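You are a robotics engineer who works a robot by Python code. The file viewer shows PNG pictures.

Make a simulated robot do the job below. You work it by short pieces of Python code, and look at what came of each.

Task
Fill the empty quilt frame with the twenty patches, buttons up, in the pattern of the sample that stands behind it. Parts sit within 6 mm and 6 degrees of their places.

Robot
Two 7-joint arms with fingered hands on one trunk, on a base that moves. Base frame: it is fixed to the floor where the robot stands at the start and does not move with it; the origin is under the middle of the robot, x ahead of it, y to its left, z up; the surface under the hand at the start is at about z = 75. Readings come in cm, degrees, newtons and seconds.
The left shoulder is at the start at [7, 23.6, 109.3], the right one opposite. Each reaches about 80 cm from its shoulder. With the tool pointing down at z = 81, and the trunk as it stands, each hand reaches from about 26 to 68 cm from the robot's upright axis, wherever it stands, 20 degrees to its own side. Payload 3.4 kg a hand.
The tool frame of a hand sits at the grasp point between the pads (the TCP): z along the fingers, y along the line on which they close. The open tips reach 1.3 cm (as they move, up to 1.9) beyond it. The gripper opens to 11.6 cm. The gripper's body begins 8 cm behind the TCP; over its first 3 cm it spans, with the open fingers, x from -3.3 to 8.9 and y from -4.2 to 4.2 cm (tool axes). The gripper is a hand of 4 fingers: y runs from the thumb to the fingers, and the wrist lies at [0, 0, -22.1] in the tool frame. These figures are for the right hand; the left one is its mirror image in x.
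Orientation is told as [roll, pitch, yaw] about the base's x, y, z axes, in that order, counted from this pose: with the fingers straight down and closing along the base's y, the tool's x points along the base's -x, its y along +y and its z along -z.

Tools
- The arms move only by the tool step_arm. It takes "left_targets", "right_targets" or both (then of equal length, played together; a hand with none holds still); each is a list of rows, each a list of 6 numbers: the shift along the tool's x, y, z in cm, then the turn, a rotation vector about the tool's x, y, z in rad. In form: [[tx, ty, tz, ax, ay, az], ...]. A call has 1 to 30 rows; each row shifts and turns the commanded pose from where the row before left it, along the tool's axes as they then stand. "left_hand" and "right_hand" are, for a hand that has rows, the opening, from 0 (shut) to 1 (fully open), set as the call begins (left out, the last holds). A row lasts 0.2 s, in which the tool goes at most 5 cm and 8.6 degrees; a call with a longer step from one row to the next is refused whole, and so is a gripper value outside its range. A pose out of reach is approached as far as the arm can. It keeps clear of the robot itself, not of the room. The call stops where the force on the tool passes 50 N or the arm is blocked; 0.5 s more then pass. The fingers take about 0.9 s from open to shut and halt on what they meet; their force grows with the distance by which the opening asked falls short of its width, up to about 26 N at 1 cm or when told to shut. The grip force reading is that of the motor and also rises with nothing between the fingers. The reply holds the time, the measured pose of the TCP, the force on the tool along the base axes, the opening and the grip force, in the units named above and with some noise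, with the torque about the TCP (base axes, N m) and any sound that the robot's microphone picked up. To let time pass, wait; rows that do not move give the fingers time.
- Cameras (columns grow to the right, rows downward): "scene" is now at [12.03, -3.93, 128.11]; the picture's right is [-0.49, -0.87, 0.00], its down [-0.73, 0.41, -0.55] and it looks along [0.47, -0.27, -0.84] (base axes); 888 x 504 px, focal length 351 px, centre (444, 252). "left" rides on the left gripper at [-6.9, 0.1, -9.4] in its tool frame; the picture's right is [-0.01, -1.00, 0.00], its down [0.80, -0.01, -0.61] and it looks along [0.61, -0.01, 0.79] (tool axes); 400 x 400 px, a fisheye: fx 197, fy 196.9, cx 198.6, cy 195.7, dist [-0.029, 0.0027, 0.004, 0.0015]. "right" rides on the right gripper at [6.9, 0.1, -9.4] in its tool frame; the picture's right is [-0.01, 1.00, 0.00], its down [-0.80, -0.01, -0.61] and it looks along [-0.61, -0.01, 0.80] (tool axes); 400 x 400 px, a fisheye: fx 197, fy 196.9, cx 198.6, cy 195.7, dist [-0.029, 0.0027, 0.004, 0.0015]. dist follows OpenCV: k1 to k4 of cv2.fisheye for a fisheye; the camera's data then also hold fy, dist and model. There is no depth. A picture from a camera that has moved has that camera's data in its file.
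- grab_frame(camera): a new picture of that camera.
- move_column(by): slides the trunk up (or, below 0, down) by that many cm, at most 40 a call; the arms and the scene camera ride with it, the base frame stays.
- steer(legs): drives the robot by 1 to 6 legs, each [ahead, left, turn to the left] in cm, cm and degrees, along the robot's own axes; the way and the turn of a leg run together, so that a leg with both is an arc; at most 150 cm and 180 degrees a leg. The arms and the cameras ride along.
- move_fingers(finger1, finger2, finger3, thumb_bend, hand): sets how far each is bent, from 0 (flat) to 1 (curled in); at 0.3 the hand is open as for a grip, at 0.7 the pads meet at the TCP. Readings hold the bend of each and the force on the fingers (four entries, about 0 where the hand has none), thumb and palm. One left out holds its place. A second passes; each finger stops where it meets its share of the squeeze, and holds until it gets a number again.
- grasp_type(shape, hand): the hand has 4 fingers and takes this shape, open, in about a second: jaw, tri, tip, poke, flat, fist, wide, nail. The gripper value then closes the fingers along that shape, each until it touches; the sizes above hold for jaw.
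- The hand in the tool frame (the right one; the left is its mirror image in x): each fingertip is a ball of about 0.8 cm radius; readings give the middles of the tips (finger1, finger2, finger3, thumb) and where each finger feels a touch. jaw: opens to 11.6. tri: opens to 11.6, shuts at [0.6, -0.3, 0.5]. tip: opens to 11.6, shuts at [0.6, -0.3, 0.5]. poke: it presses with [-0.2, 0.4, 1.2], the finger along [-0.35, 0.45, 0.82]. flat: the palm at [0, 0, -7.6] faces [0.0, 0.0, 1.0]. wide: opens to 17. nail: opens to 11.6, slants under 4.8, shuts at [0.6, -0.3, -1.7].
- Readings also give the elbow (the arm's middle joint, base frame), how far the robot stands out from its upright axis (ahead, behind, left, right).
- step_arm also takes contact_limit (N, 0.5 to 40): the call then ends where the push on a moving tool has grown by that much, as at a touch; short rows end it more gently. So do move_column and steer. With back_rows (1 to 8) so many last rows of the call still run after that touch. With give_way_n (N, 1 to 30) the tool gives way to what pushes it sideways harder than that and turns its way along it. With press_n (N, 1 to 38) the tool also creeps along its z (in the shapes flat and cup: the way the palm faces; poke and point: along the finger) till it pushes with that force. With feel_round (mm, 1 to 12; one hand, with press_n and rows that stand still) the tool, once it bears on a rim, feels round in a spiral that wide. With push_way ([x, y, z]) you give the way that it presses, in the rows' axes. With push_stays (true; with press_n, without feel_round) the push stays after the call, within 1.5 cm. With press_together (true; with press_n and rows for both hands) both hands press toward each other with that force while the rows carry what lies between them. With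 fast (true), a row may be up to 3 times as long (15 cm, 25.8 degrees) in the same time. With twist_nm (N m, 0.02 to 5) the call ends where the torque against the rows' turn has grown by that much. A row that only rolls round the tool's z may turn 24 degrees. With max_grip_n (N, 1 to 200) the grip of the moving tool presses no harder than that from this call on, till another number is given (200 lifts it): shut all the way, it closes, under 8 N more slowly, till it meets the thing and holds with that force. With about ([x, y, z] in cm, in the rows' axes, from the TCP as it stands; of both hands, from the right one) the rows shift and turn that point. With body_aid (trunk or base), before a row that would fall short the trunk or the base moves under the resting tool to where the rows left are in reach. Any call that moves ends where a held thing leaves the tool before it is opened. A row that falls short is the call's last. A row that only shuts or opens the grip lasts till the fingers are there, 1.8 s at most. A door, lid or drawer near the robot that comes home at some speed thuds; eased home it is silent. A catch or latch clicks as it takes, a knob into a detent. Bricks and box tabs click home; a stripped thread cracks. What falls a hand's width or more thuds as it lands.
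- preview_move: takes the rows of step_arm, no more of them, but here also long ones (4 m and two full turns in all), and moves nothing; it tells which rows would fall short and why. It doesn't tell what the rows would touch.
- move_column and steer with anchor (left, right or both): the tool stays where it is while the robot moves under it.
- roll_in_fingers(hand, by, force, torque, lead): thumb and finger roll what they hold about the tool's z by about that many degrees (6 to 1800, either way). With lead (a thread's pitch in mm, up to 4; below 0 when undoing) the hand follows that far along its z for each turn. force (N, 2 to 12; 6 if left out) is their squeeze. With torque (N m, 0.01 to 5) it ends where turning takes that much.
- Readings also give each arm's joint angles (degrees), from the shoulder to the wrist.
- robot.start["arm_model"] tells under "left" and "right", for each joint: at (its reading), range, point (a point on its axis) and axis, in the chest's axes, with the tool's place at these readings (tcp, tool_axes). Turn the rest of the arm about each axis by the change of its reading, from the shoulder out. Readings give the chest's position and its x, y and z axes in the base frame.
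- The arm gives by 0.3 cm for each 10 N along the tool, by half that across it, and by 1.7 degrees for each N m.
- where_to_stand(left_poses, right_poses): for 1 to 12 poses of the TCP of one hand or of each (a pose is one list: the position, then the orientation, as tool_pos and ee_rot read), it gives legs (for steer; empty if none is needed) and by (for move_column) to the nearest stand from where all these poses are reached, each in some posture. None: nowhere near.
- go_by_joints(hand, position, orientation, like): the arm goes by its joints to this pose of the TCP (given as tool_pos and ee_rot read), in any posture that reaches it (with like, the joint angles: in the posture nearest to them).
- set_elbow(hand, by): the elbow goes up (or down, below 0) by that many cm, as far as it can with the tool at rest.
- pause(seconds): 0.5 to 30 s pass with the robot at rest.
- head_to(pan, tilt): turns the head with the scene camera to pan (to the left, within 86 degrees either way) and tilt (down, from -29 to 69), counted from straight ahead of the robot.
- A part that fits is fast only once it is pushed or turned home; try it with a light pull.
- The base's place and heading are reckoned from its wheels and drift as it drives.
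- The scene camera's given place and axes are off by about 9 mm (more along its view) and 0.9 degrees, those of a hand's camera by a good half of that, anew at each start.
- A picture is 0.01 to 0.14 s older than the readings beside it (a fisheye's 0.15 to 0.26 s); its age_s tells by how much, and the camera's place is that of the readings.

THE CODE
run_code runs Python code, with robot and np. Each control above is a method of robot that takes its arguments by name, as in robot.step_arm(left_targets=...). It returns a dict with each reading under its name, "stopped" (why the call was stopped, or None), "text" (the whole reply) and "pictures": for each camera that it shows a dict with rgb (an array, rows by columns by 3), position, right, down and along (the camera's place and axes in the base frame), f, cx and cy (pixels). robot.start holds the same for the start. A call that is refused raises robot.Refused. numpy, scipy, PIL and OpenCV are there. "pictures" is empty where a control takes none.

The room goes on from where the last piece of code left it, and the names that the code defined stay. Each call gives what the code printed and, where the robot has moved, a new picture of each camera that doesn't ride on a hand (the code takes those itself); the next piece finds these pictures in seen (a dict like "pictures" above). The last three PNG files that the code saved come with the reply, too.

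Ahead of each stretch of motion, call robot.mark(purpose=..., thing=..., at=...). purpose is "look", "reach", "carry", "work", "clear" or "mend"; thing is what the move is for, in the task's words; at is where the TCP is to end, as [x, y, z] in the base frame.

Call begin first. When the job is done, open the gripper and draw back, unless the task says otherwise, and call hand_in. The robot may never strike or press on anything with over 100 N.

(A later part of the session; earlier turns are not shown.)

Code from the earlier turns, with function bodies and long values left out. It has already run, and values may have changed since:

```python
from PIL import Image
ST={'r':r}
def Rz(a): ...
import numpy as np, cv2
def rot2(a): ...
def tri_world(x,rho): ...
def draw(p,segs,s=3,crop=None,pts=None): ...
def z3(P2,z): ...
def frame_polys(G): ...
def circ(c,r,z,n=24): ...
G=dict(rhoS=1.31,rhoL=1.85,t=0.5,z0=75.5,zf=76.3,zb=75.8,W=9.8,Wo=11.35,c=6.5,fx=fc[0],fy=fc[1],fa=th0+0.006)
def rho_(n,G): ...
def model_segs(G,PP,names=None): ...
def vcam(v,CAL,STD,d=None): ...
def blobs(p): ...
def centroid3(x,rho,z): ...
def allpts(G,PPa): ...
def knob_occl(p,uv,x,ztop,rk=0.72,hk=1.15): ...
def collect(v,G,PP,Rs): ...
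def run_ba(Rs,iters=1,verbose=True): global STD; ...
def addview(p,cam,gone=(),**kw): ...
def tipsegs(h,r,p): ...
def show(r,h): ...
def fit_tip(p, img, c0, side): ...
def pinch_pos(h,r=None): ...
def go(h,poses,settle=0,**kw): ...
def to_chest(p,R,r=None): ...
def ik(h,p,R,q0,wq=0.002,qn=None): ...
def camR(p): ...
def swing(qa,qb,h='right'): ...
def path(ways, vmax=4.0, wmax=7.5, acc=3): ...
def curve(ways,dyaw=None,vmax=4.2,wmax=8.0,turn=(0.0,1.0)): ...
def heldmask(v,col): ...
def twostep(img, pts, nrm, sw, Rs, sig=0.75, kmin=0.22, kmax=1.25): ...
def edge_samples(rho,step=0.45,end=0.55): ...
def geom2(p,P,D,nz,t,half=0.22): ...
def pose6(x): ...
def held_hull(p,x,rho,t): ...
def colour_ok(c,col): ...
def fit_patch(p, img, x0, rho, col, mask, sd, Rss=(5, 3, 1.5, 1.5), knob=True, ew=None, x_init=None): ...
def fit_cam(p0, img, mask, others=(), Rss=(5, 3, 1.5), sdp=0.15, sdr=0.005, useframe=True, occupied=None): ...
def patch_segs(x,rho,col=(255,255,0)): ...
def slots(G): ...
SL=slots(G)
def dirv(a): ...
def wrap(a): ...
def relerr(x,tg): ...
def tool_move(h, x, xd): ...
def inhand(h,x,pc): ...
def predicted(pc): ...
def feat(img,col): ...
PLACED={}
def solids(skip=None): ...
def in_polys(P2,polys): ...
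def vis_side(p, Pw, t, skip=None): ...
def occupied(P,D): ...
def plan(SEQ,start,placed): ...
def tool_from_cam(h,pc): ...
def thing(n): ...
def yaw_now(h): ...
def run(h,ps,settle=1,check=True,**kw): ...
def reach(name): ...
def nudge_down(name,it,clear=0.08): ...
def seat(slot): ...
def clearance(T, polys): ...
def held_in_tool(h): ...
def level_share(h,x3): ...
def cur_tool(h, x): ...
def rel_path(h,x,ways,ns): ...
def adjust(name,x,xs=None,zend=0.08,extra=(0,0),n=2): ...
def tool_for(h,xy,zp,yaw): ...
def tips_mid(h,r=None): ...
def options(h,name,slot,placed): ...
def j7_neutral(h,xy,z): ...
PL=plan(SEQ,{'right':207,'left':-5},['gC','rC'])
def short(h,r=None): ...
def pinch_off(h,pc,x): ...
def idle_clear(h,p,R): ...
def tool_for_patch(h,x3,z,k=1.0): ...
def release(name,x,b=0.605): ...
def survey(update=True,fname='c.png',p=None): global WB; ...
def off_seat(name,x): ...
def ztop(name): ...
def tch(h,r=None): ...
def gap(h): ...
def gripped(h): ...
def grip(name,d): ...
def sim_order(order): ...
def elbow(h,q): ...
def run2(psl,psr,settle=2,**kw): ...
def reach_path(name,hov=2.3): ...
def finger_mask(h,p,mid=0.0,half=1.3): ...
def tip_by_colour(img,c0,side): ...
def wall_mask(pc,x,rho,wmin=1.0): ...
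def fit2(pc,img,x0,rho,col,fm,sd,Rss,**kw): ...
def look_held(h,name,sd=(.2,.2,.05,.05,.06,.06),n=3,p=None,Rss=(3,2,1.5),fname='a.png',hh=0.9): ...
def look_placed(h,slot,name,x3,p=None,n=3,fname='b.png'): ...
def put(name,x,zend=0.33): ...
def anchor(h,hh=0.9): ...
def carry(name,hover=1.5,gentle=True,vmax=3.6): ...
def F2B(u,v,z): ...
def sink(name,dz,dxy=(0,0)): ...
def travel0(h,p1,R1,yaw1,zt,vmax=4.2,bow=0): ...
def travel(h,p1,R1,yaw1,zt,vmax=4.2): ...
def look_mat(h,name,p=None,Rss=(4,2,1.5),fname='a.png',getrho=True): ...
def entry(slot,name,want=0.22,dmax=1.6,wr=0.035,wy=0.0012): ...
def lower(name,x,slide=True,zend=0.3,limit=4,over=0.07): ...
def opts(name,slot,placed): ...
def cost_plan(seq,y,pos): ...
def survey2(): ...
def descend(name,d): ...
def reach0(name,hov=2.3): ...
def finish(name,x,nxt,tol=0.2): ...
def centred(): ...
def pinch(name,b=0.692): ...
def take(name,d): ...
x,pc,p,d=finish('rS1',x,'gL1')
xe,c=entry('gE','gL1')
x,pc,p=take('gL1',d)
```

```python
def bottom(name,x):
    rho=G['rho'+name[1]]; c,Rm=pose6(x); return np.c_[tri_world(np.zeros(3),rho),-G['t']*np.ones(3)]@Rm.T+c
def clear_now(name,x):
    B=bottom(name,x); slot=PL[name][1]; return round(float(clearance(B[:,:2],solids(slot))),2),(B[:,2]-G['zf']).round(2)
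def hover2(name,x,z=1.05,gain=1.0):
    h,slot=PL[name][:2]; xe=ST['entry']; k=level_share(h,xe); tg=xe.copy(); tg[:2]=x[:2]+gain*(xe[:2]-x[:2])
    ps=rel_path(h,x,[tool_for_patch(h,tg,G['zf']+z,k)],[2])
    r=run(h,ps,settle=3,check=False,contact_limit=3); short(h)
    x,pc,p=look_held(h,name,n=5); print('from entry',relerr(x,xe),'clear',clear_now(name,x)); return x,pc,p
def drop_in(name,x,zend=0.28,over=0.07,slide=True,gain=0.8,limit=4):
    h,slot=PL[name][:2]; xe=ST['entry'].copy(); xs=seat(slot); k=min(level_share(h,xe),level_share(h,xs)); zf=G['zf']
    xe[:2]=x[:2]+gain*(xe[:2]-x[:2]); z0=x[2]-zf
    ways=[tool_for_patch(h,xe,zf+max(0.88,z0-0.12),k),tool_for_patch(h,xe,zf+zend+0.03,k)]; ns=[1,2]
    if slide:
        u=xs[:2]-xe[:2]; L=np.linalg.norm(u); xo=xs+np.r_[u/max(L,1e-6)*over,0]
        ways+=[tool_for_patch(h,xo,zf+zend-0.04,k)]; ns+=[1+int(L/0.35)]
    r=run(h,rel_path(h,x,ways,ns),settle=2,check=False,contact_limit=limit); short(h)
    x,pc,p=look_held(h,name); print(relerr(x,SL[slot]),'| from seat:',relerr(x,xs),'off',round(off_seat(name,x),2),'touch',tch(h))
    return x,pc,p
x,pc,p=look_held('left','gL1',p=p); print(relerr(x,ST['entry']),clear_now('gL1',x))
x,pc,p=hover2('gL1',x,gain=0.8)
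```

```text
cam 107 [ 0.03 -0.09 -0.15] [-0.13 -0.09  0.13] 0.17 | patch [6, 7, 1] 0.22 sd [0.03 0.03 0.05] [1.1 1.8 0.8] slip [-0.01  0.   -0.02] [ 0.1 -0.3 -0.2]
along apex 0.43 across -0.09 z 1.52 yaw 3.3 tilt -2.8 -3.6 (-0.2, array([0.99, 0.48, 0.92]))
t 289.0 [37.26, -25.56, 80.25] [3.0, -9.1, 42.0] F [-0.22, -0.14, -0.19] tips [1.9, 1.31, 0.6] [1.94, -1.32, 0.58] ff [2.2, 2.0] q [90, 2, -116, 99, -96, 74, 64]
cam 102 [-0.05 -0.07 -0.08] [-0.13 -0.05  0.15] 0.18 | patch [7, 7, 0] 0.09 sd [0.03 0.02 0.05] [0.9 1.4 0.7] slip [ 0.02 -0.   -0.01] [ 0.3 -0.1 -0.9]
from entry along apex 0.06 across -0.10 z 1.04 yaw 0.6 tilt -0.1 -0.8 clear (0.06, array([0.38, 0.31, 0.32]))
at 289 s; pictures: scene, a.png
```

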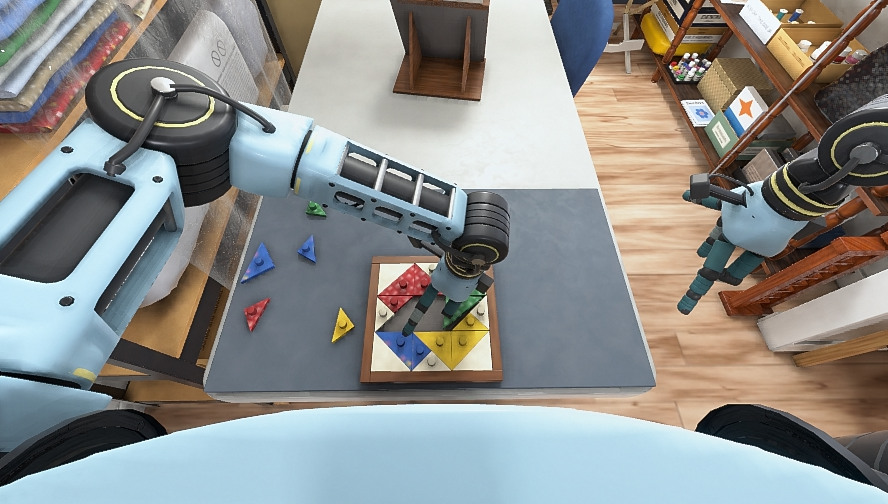

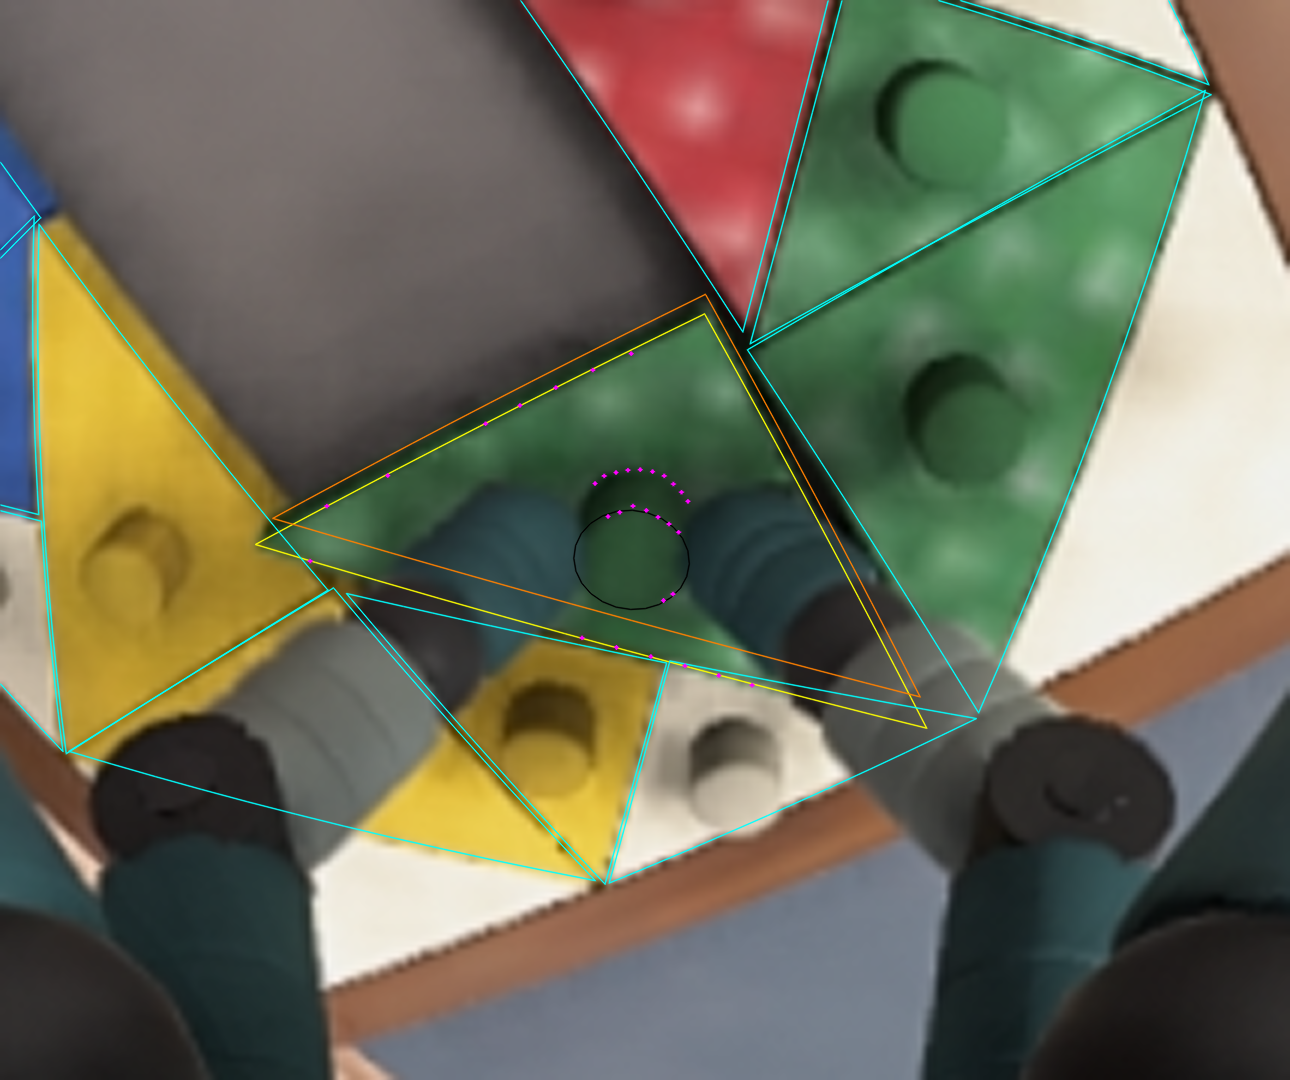

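```python
x,pc,p=drop_in('gL1',x,over=0.1)
```

```text
STOPPED stopped in row 5 (left hand): the force on the tool changed by as much as was asked; the commanded pose now lies on the row's line, as far along as the tool got
t 290.6 [37.28, -25.7, 79.66] [3.5, -8.5, 42.0] F [1.2, 0.4, 2.5] tips [1.9, 1.31, 0.6] [1.94, -1.32, 0.58] ff [3.8, 2.5] q [89, 2, -116, 98, -95, 73, 64]
cam 97 [ 0.06 -0.17 -0.03] [-0.02 -0.08  0.13] 0.21 | patch [2, 7, 3] 0.12 sd [0.03 0.03 0.05] [0.9 1.4 0.7] slip [-0.04  0.07  0.  ] [-0.2  1.1  2.5]
along apex 0.57 across 0.96 z 0.44 yaw -4.6 tilt 1.4 2.5 | from seat: along apex 0.60 across 1.12 z 0.44 yaw -4.6 tilt 1.4 2.5 off 1.58 touch [[0.13, -0.35, 0.23], [-0.15, 0.79, -0.01]]
at 291 s; pictures: scene, a.png
```

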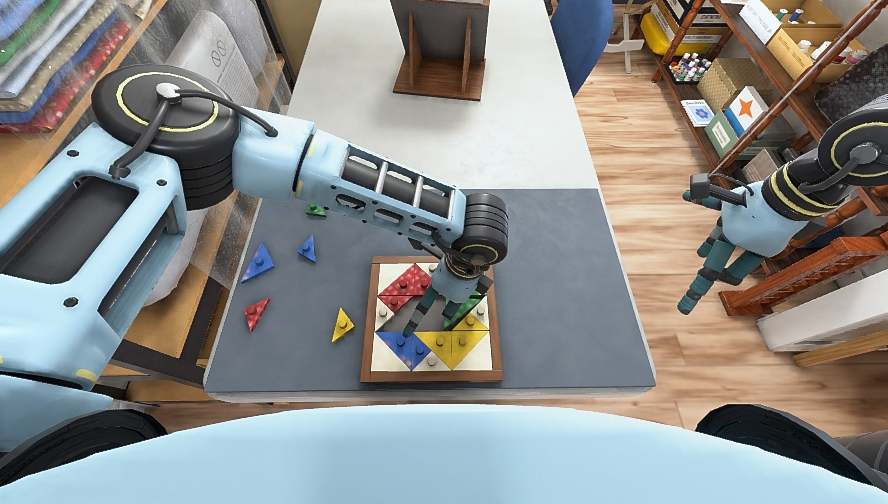

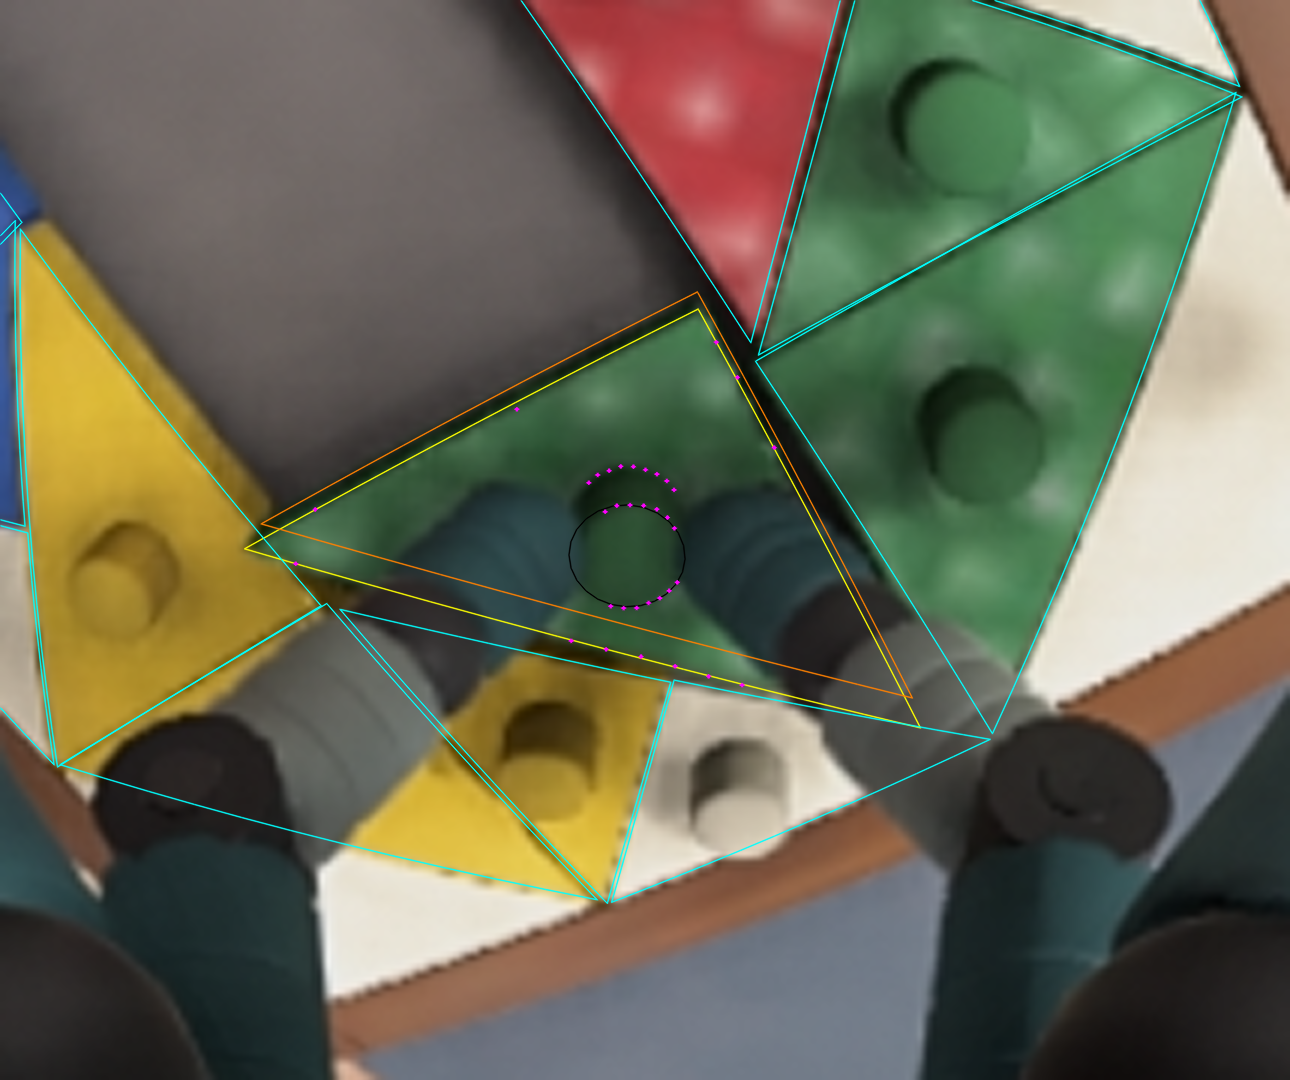

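```python
def FR(P): P=np.atleast_2d(P); return np.c_[(P[:,:2]-[G['fx'],G['fy']])@rot2(G['fa']),P[:,2:]-G['zf']] if P.shape[1]>2 else (P-[G['fx'],G['fy']])@rot2(G['fa'])
x,pc,p=look_held('left','gL1',n=6,fname=None); print(FR(bottom('gL1',x)).round(2),clear_now('gL1',x))
for s in ('yE','yC','ys','gC','rE','wR'): print(s,FR(tri_world(PLACED[s][1],G['rho'+PLACED[s][0][1]])).round(2).tolist())
q=dict(pc); q['rgb']=np.clip(p['rgb']*1.7,0,255).astype(np.uint8)
Image.fromarray(draw(q,[],12,(115,150,245,235))).save('a.png')
```

```text
cam 97 [ 0.06 -0.17 -0.03] [-0.02 -0.09  0.13] 0.2 | patch [1, 7, 4] 0.13 sd [0.03 0.03 0.05] [0.9 1.4 0.7] slip [-0.    0.01  0.  ] [-0.1  0.2  0.1]
[[ 3.11 -2.41 -0.37]
 [-3.37 -1.87 -0.05]
 [ 2.58 -8.89 -0.29]] (0.08, array([-0.37, -0.05, -0.29]))
yE [[-3.45, -3.29], [-3.45, 3.22], [-9.96, -3.29]]
yC [[-3.35, -3.3], [-9.86, -3.28], [-3.37, -9.81]]
ys [[-0.02, -6.73], [-3.24, -3.47], [-3.28, -9.96]]
gC [[3.3, -3.38], [3.36, -9.89], [9.81, -3.33]]
rE [[3.41, 3.35], [3.37, -3.15], [9.92, 3.32]]
wR [[0.04, -6.72], [-3.2, -9.97], [3.28, -9.97]]
at 291 s; pictures: a.png
```

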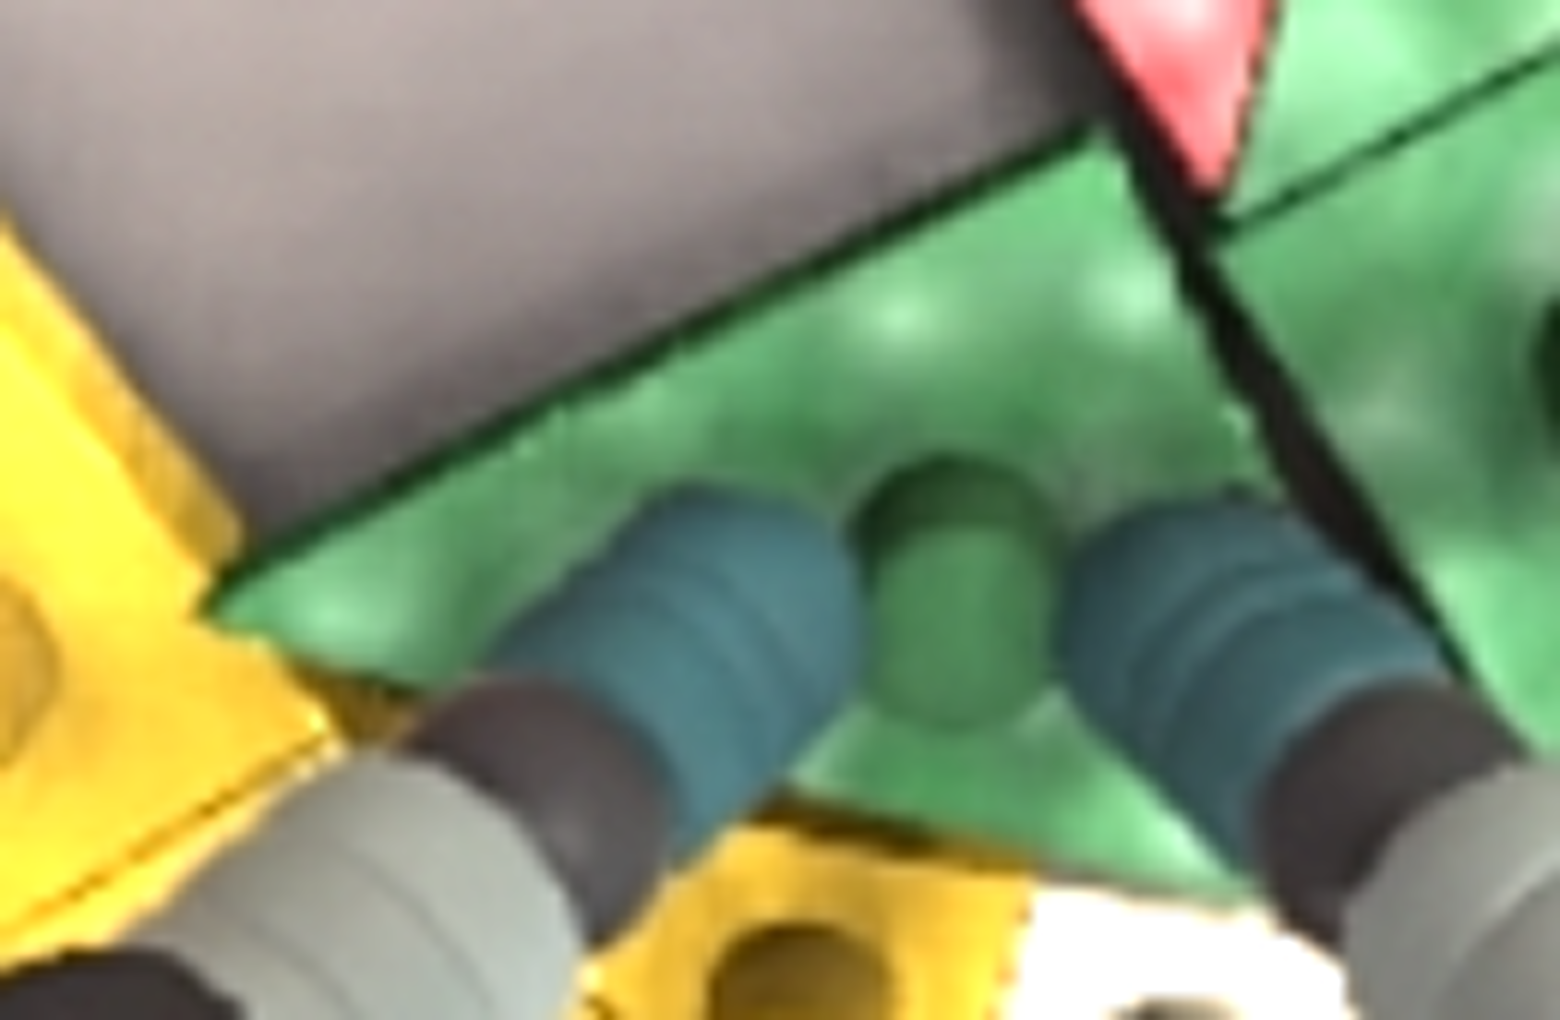

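```python
h='left'; name='gL1'; zf=G['zf']; Uf=dirv(G['fa']); Vf=dirv(G['fa']+np.pi/2)
xe=np.r_[x[:2]+0.17*Uf,x[3]]; xs=seat('gE'); xo=xs+np.r_[-0.1*Vf,0]; k=0.5
print(FR(tri_world(xe,G['rhoL'])).round(2).tolist(),FR(tri_world(xo,G['rhoL'])).round(2).tolist())
robot.mark(purpose='carry',thing=thing(name),at=[float(q) for q in tool_for_patch(h,xs,zf+0.2,1)[0]])
t,R=cur_tool(h,x)
ways=[(t+np.r_[0.17*Uf,0.1],R),tool_for_patch(h,xe,zf+0.3,1),tool_for_patch(h,xo,zf+0.24,1)]
r=run(h,rel_path(h,x,ways,[2,2,4]),settle=2,check=False,contact_limit=4); short(h)
x,pc,p=look_held(h,name); print(relerr(x,SL['gE']),'| from seat:',relerr(x,xs),'off',round(off_seat(name,x),2),'touch',tch(h)); print(FR(bottom('gL1',x)).round(2))
```

```text
[[3.32, -2.4], [-3.17, -1.87], [2.78, -8.89]] [[3.36, -3.56], [-3.15, -3.56], [3.36, -10.07]]
t 292.9 [37.15, -26.61, 79.35] [1.3, -10.7, 47.4] F [0.08, 2.84, 1.3] tips [1.88, 1.5, 0.68] [1.88, -1.19, 0.63] ff [2.9, 0.6] q [89, -1, -116, 95, -97, 74, 71]
cam 89 [ 0.05 -0.17 -0.03] [-0.14 -0.13  0.18] 0.11 | patch [0, 7, 0] 0.16 sd [0.03 0.03 0.05] [1.4 2.1 0.6] slip [-0.03  0.12 -0.01] [-0.3 -0.5 -1.8]
along apex -0.02 across -0.03 z 0.15 yaw -0.0 tilt -0.4 -1.9 | from seat: along apex 0.01 across 0.13 z 0.15 yaw -0.0 tilt -0.4 -1.9 off 0.09 touch [[0.04, -0.78, -0.04], [-0.07, 0.65, -0.03]]
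[[ 3.3  -3.35 -0.46]
 [-3.21 -3.35 -0.64]
 [ 3.3  -9.86 -0.58]]
at 293 s; pictures: scene, a.png
```

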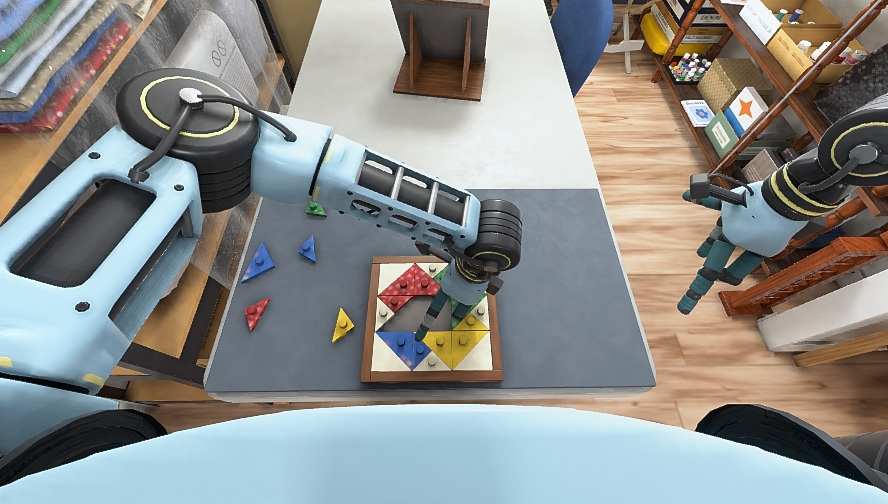

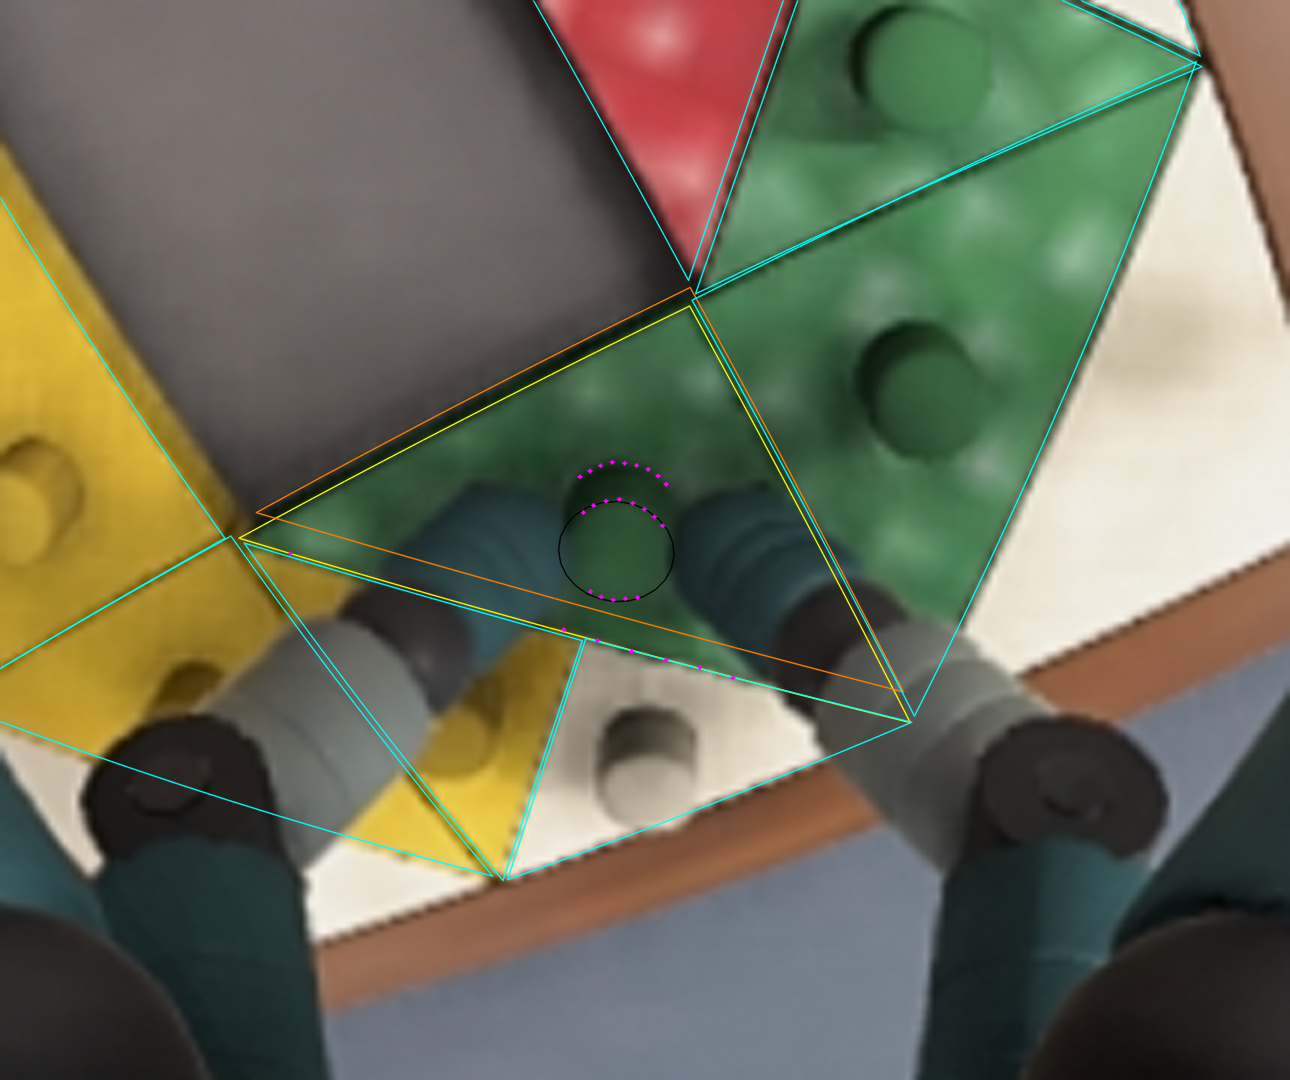

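```python
print(ST['r']['left_finger forces'])
ST['fitok']=True
x,pc,p,d=finish('gL1',x,'bL2')
```

```text
[0.1, 2.9, 0.6, 0.1, 0.0, 0.1]
t 294.3 [37.16, -26.78, 79.6] [1.2, -10.6, 47.5] F [-0.16, 1.07, 0.63] tips [1.87, 1.57, 0.77] [1.95, -1.66, 0.58] ff [1.9, 0.4] q [89, -1, -116, 95, -97, 74, 71]
placed: cam 88 0.13 | patch [1, 8, 0] 0.15 along apex -0.09 across -0.06 z 0.00 yaw -0.5 tilt 0.1 -0.3
STOPPED stopped in row 3 (left hand): the held thing left the tool; the commanded pose is now the measured one
t 295.1 [37.41, -26.43, 80.66] [1.1, -10.7, 47.1] F [-1.0, -0.2, 0.1] tips [1.92, 1.82, 0.77] [1.93, -1.72, 0.63] ff [0.0, 0.0] q [90, 0, -115, 97, -96, 76, 70]
aim [55.91  8.15 79.82] 12 rows; elbow [ 42.1   7.5 115.2]
cam 0 [0. 0. 0.] 9 | patch [0, 0, 0] 9 moved [0. 0.] 0.0 rho 1.906 | from pinch [38.08 10.18 -3.3 ]
survey cam 174 [-0.22 -0.1  -0.05] 0.14
gC [0, 3, 0] [-0.06 0.03 0.7] was [-0.02 0.03 0.5]
rC [0, 18, 0] [-0.02 0.01 0.1] was [-0.03 0.01 -0.1]
yC [0, 18, 2] [0.03 0.08 0.0] was [0.00 0.04 -0.2]
bC [11, 16, 0] [0.06 -0.15 -0.1] was [0.01 -0.08 0.2]
wT [2, 5, 8] [-0.07 0.01 -0.2] was [-0.01 0.04 -0.1]
gs [0, 0, 0] [-0.09 -0.03 -0.7] was [-0.09 -0.03 -0.7]
rE [6, 13, 0] [0.01 -0.09 -0.3] was [-0.00 -0.10 -0.3]
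wR [8, 12, 8] [-0.08 -0.03 0.2] was [-0.09 -0.04 0.0]
wB [8, 12, 8] [-0.06 0.02 -0.0] was [-0.09 0.02 -0.2]
bs [8, 3, 8] [-0.19 -0.10 0.4] was [-0.08 -0.08 0.0]
yE [12, 18, 0] [0.04 -0.18 0.4] was [-0.08 -0.10 0.0]
wL [8, 12, 8] [-0.01 -0.14 1.2] was [-0.01 -0.15 1.2]
ys [8, 0, 6] [0.07 -0.01 -0.2] was [0.01 -0.12 -0.3]
rs [8, 0, 8] [-0.07 -0.05 -0.3] was [0.01 -0.11 -0.5]
gE [4, 18, 0] [0.04 -0.13 -0.7] was [-0.09 -0.06 -0.5]
at 295 s; pictures: scene, b.png, a.png, c.png
```

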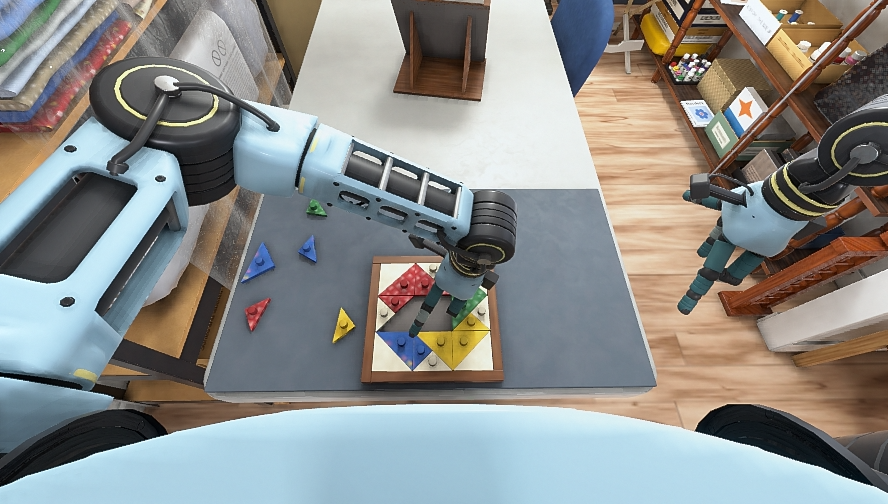

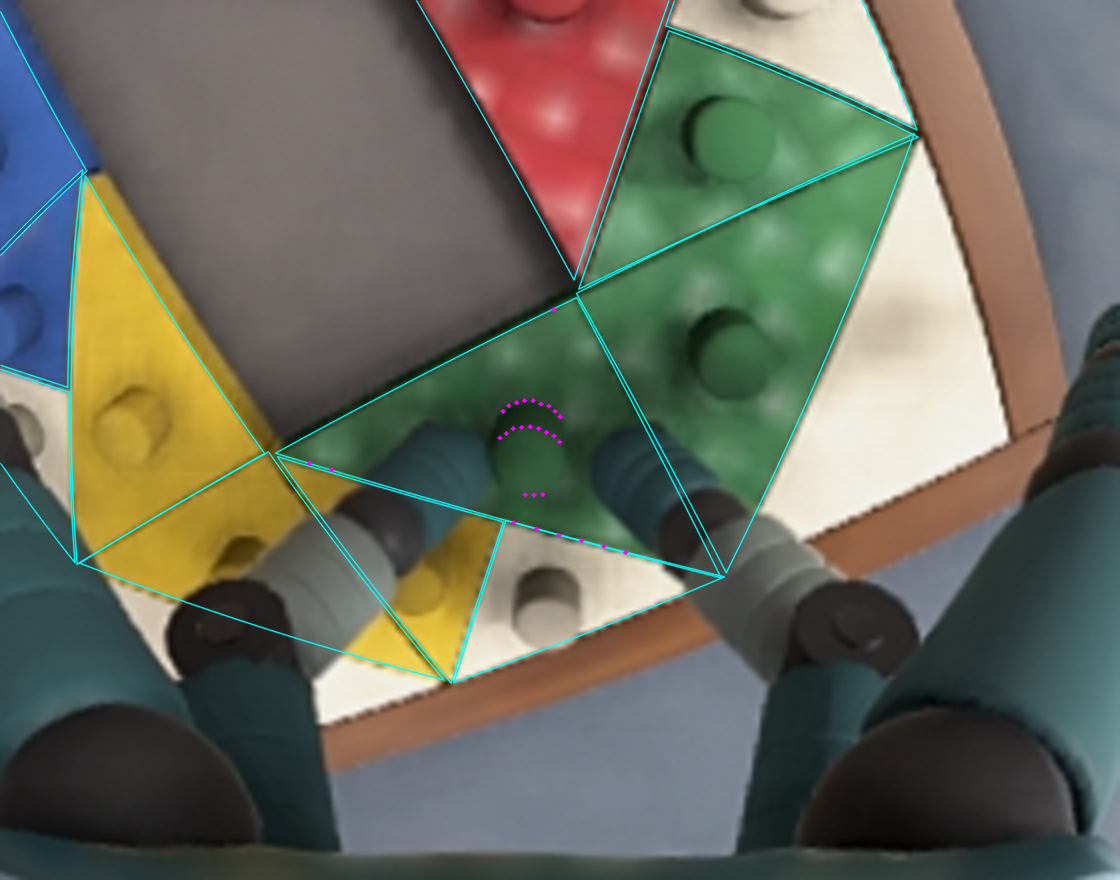

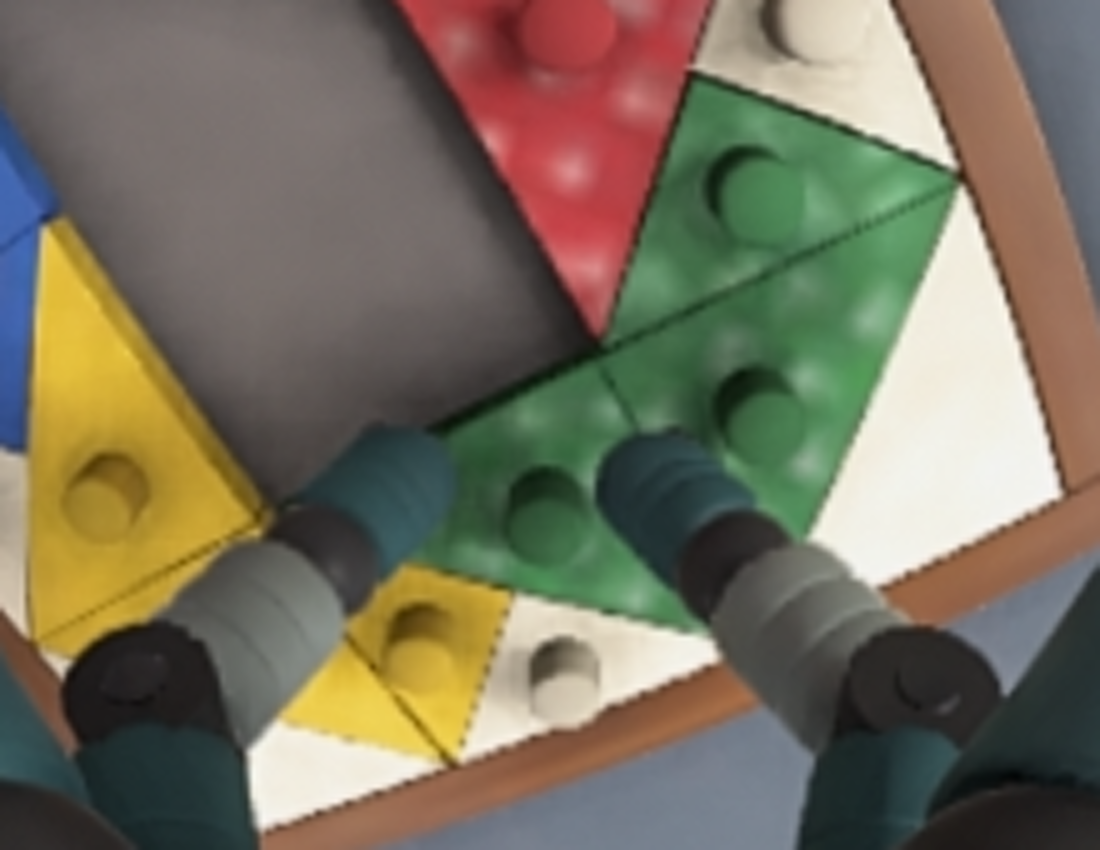

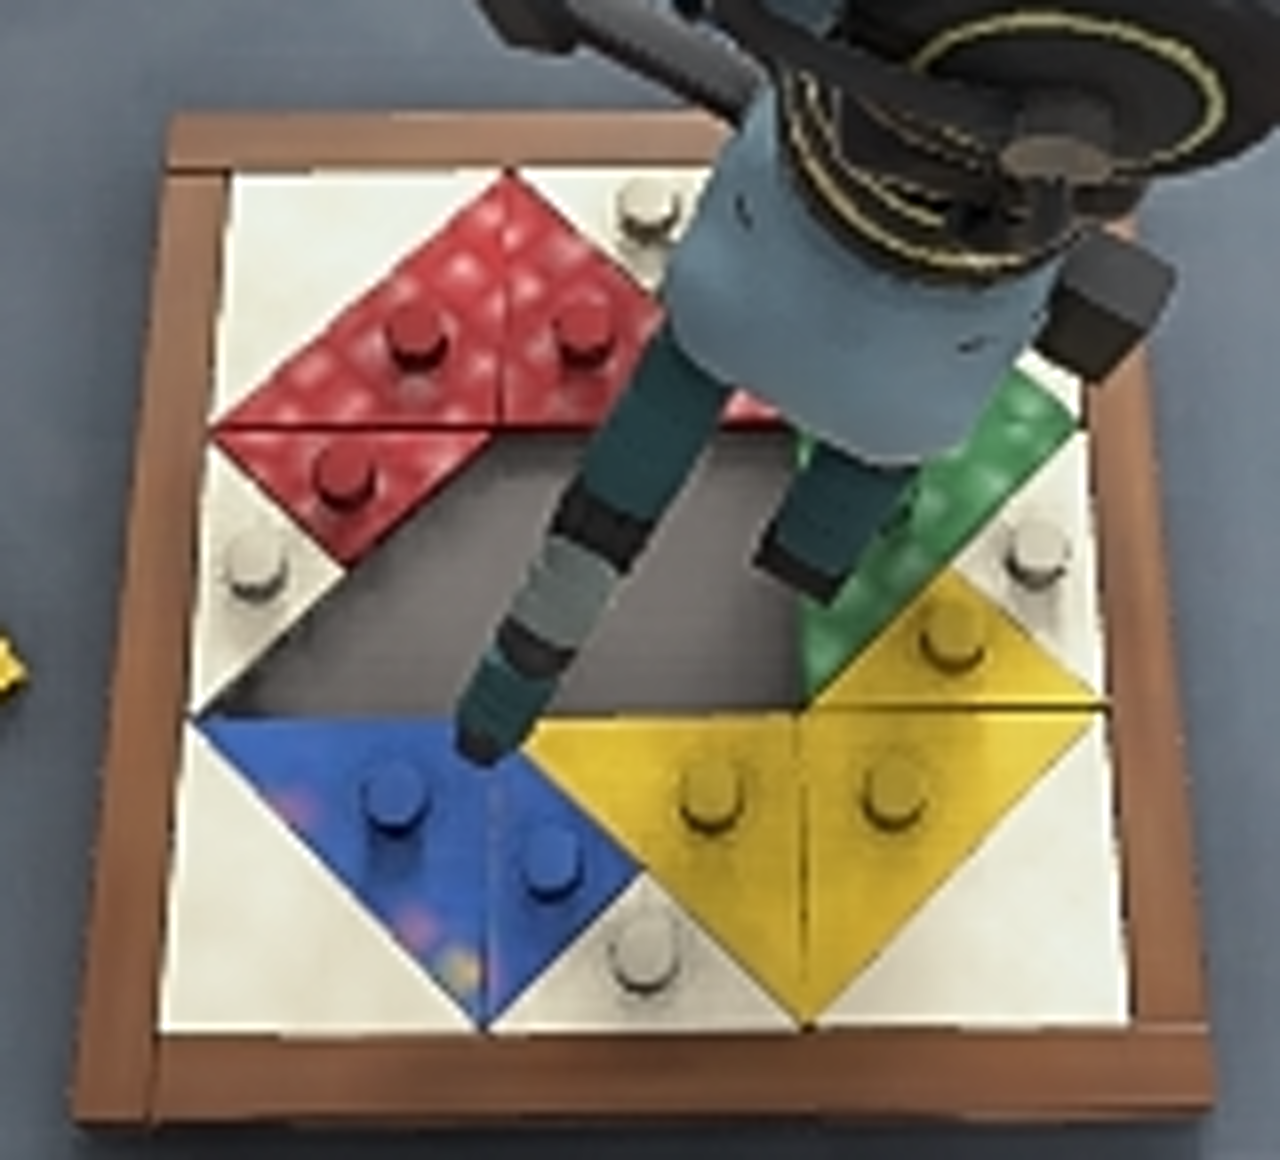

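```python
reach0('bL2'); x,pc,p,d=look_mat('left','bL2'); survey2();
```

```text
t 299.0 [55.74, 8.09, 79.83] [-0.1, -11.9, 34.4] F [0.31, 0.11, -0.24] tips [1.88, 2.19, 0.75] [1.86, -1.87, 0.6] ff [0.1, 0.0] q [96, 67, -124, 109, -111, 63, 8]
aim [55.91  8.15 79.82] 12 rows; elbow [ 27.1  34.2 116.1]
cam 11 [-0.01 -0.1   0.14] 0.18 | patch [7, 12, 6] 0.18 moved [-0.03  0.01] -0.2 rho 1.894 | from pinch [-0.07 -0.2  -2.23]
survey cam 190 [-0.07 -0.07 -0.11] 0.15
gC [0, 18, 1] [-0.09 0.01 0.2] was [-0.02 0.03 0.5]
rC [0, 18, 0] [-0.03 0.01 0.1] was [-0.03 0.01 -0.1]
yC [0, 18, 2] [-0.01 0.08 0.0] was [0.00 0.04 -0.2]
bC [12, 15, 1] [0.04 -0.14 -0.1] was [0.01 -0.08 0.2]
wT [8, 8, 8] [-0.03 0.04 -0.2] was [-0.01 0.04 -0.1]
gs [8, 0, 5] [-0.20 -0.21 -0.2] was [-0.09 -0.03 -0.7]
rE [12, 18, 0] [-0.00 -0.21 -0.1] was [-0.00 -0.10 -0.3]
wR [8, 12, 8] [-0.09 -0.03 0.2] was [-0.08 -0.03 0.2]
wB [8, 12, 8] [-0.06 0.04 0.1] was [-0.06 0.02 -0.0]
bs [8, 3, 8] [-0.19 -0.10 0.1] was [-0.08 -0.08 0.0]
yE [12, 18, 0] [0.03 -0.14 0.4] was [-0.08 -0.10 0.0]
wL [8, 12, 8] [-0.02 -0.13 1.3] was [-0.01 -0.14 1.2]
ys [8, 0, 6] [0.04 -0.04 -0.0] was [0.01 -0.12 -0.3]
rs [8, 0, 8] [-0.08 -0.07 -0.3] was [0.01 -0.11 -0.5]
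gE [12, 18, 0] [0.00 -0.11 -0.4] was [-0.09 -0.06 -0.5]
at 299 s; pictures: scene, a.png, c.png
```

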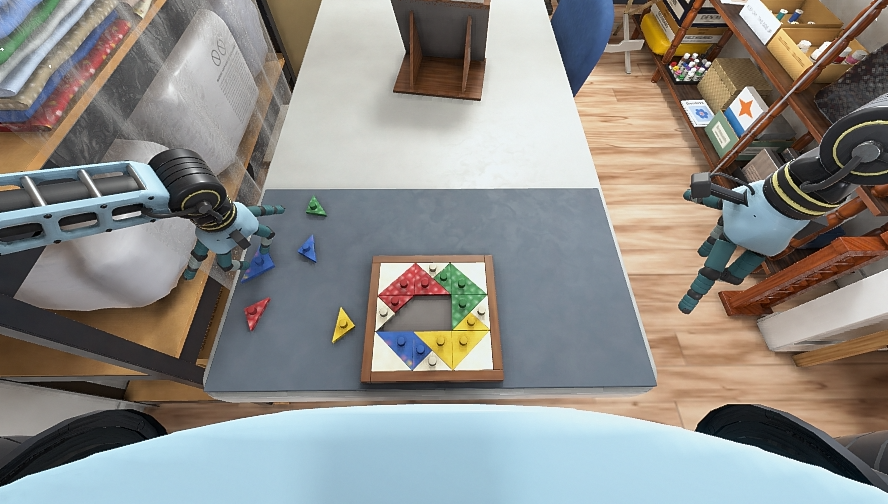

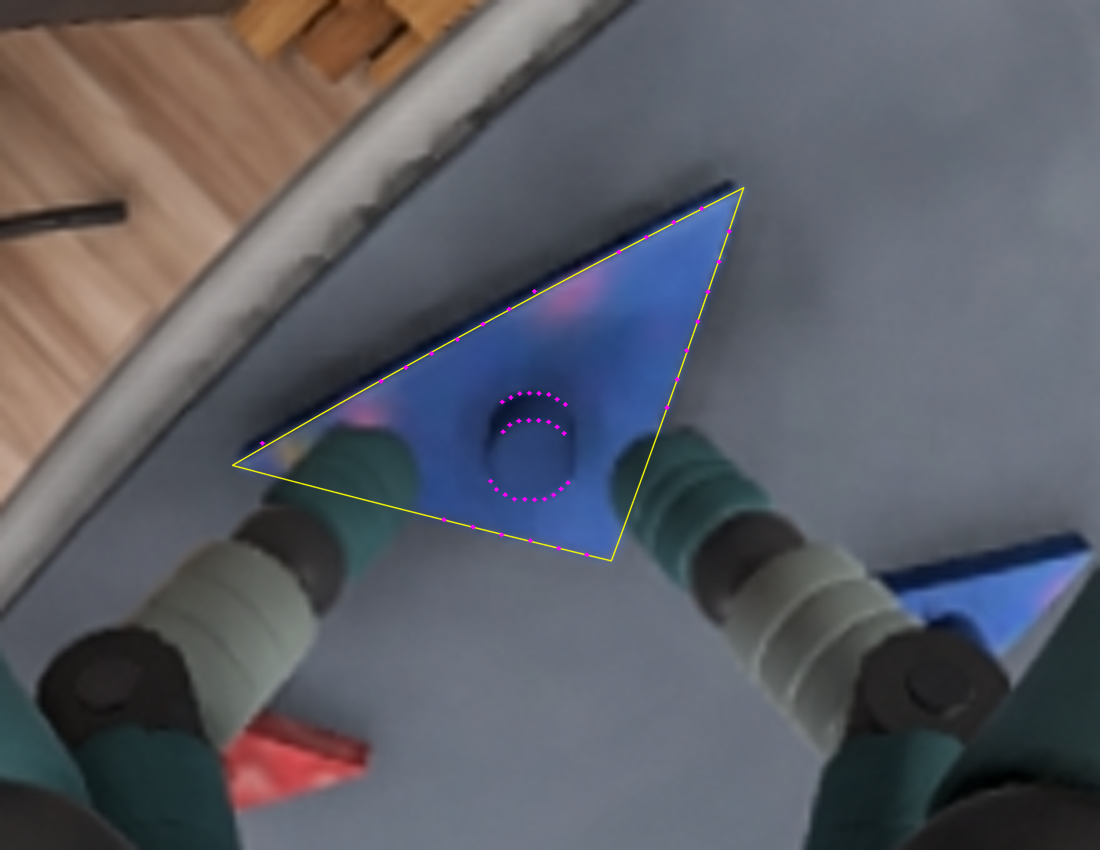

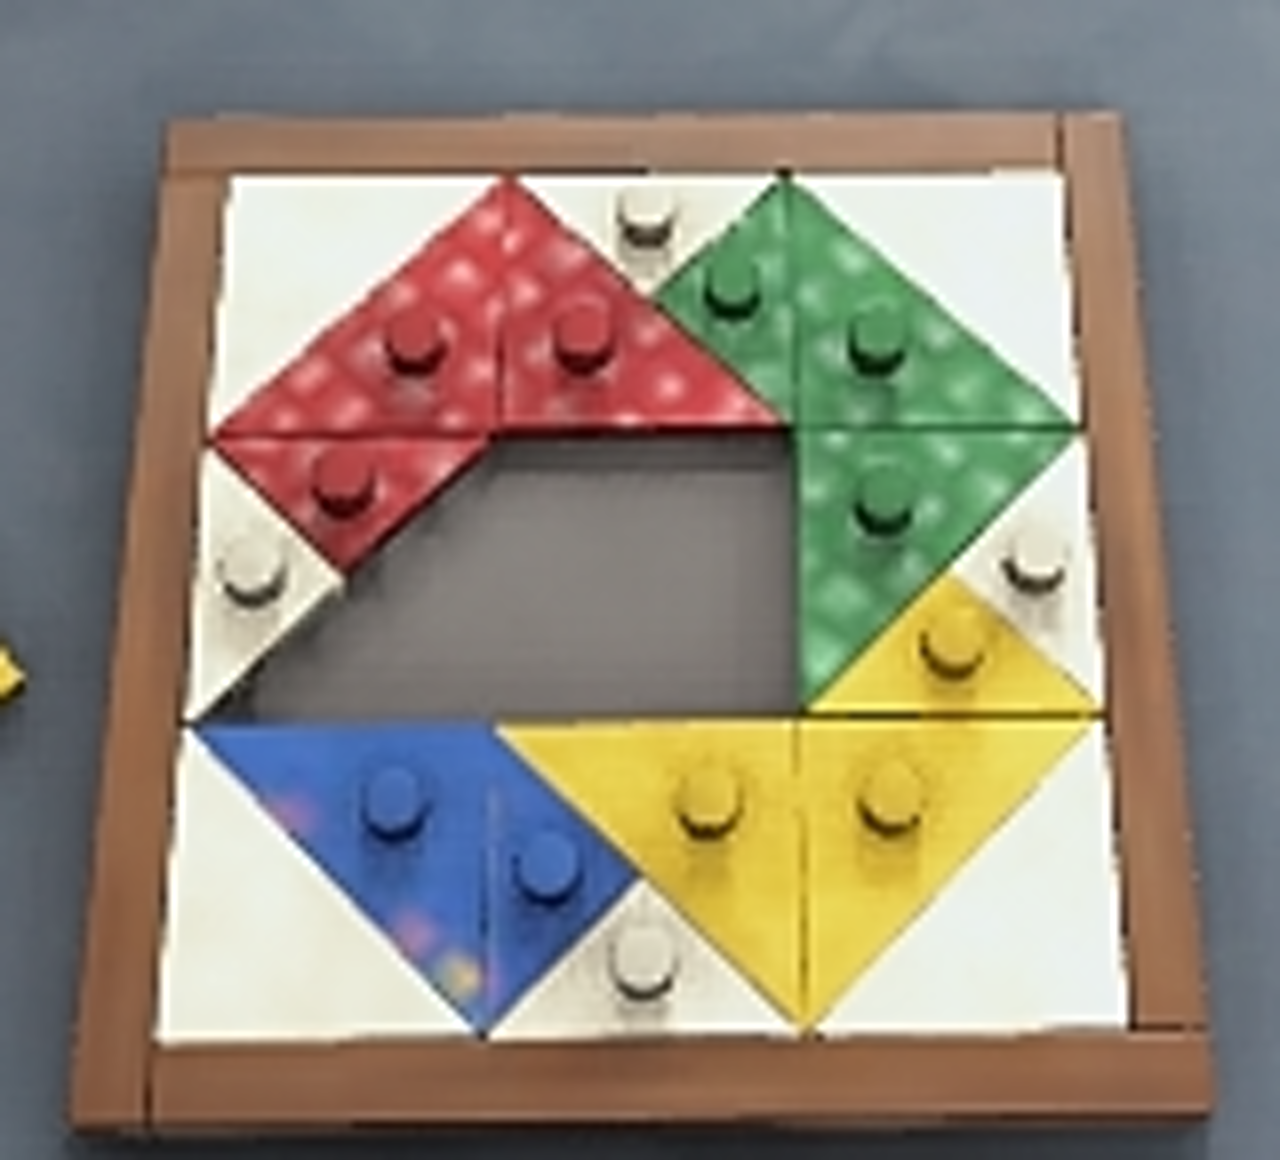

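```python
from scipy.optimize import minimize
def setP(s,a,b,y=0): PLACED[s]=(PLACED[s][0],SL[s]+np.r_[rot2(SL[s][2])@[a,b],np.radians(y)])
setP('gE',-0.03,-0.09,-0.3); setP('yE',-0.02,-0.12,0.2); setP('rE',0.0,-0.15,-0.1); setP('rs',-0.04,-0.08,-0.3); setP('bC',0.02,-0.11,0)
def best_entry(slot,name,dy,wr=0.01):
    tg=seat(slot); polys=solids(slot); rho=G['rho'+name[1]]; polys=[q for q in polys if clearance(tri_world(tg,rho),[q])<3.5]
    f=lambda s:-(clearance(tri_world(tg+np.r_[s,np.radians(dy)],rho),polys)-wr*np.linalg.norm(s))
    cand=sorted(((f(r_*dirv(a)),r_,a) for r_ in np.arange(0,3.1,0.25) for a in np.radians(np.arange(0,360,10))),key=lambda q:q[0])[:3]
    s=min((minimize(f,c[1]*dirv(c[2]),method='Nelder-Mead',options=dict(xatol=0.004,fatol=0.001)) for c in cand),key=lambda q:q.fun).x
    x=tg+np.r_[s,np.radians(dy)]; return x,clearance(tri_world(x,rho),polys)
for dy in (0,-5,-10,-14,-18,5):
    xe,c=best_entry('bE','bL2',dy); print(dy,round(c,2),(rot2(G['fa']).T@(xe-seat('bE'))[:2]).round(2))
```

```text
0 0.16 [ 0.13 -0.53]
-5 0.19 [ 0.28 -1.26]
-10 0.18 [ 0.5  -1.98]
-14 0.23 [ 0.65 -2.57]
-18 0.29 [ 0.81 -3.18]
5 -0.1 [ 0.27 -0.57]
at 299 s; pictures: none, as the robot has not moved
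```

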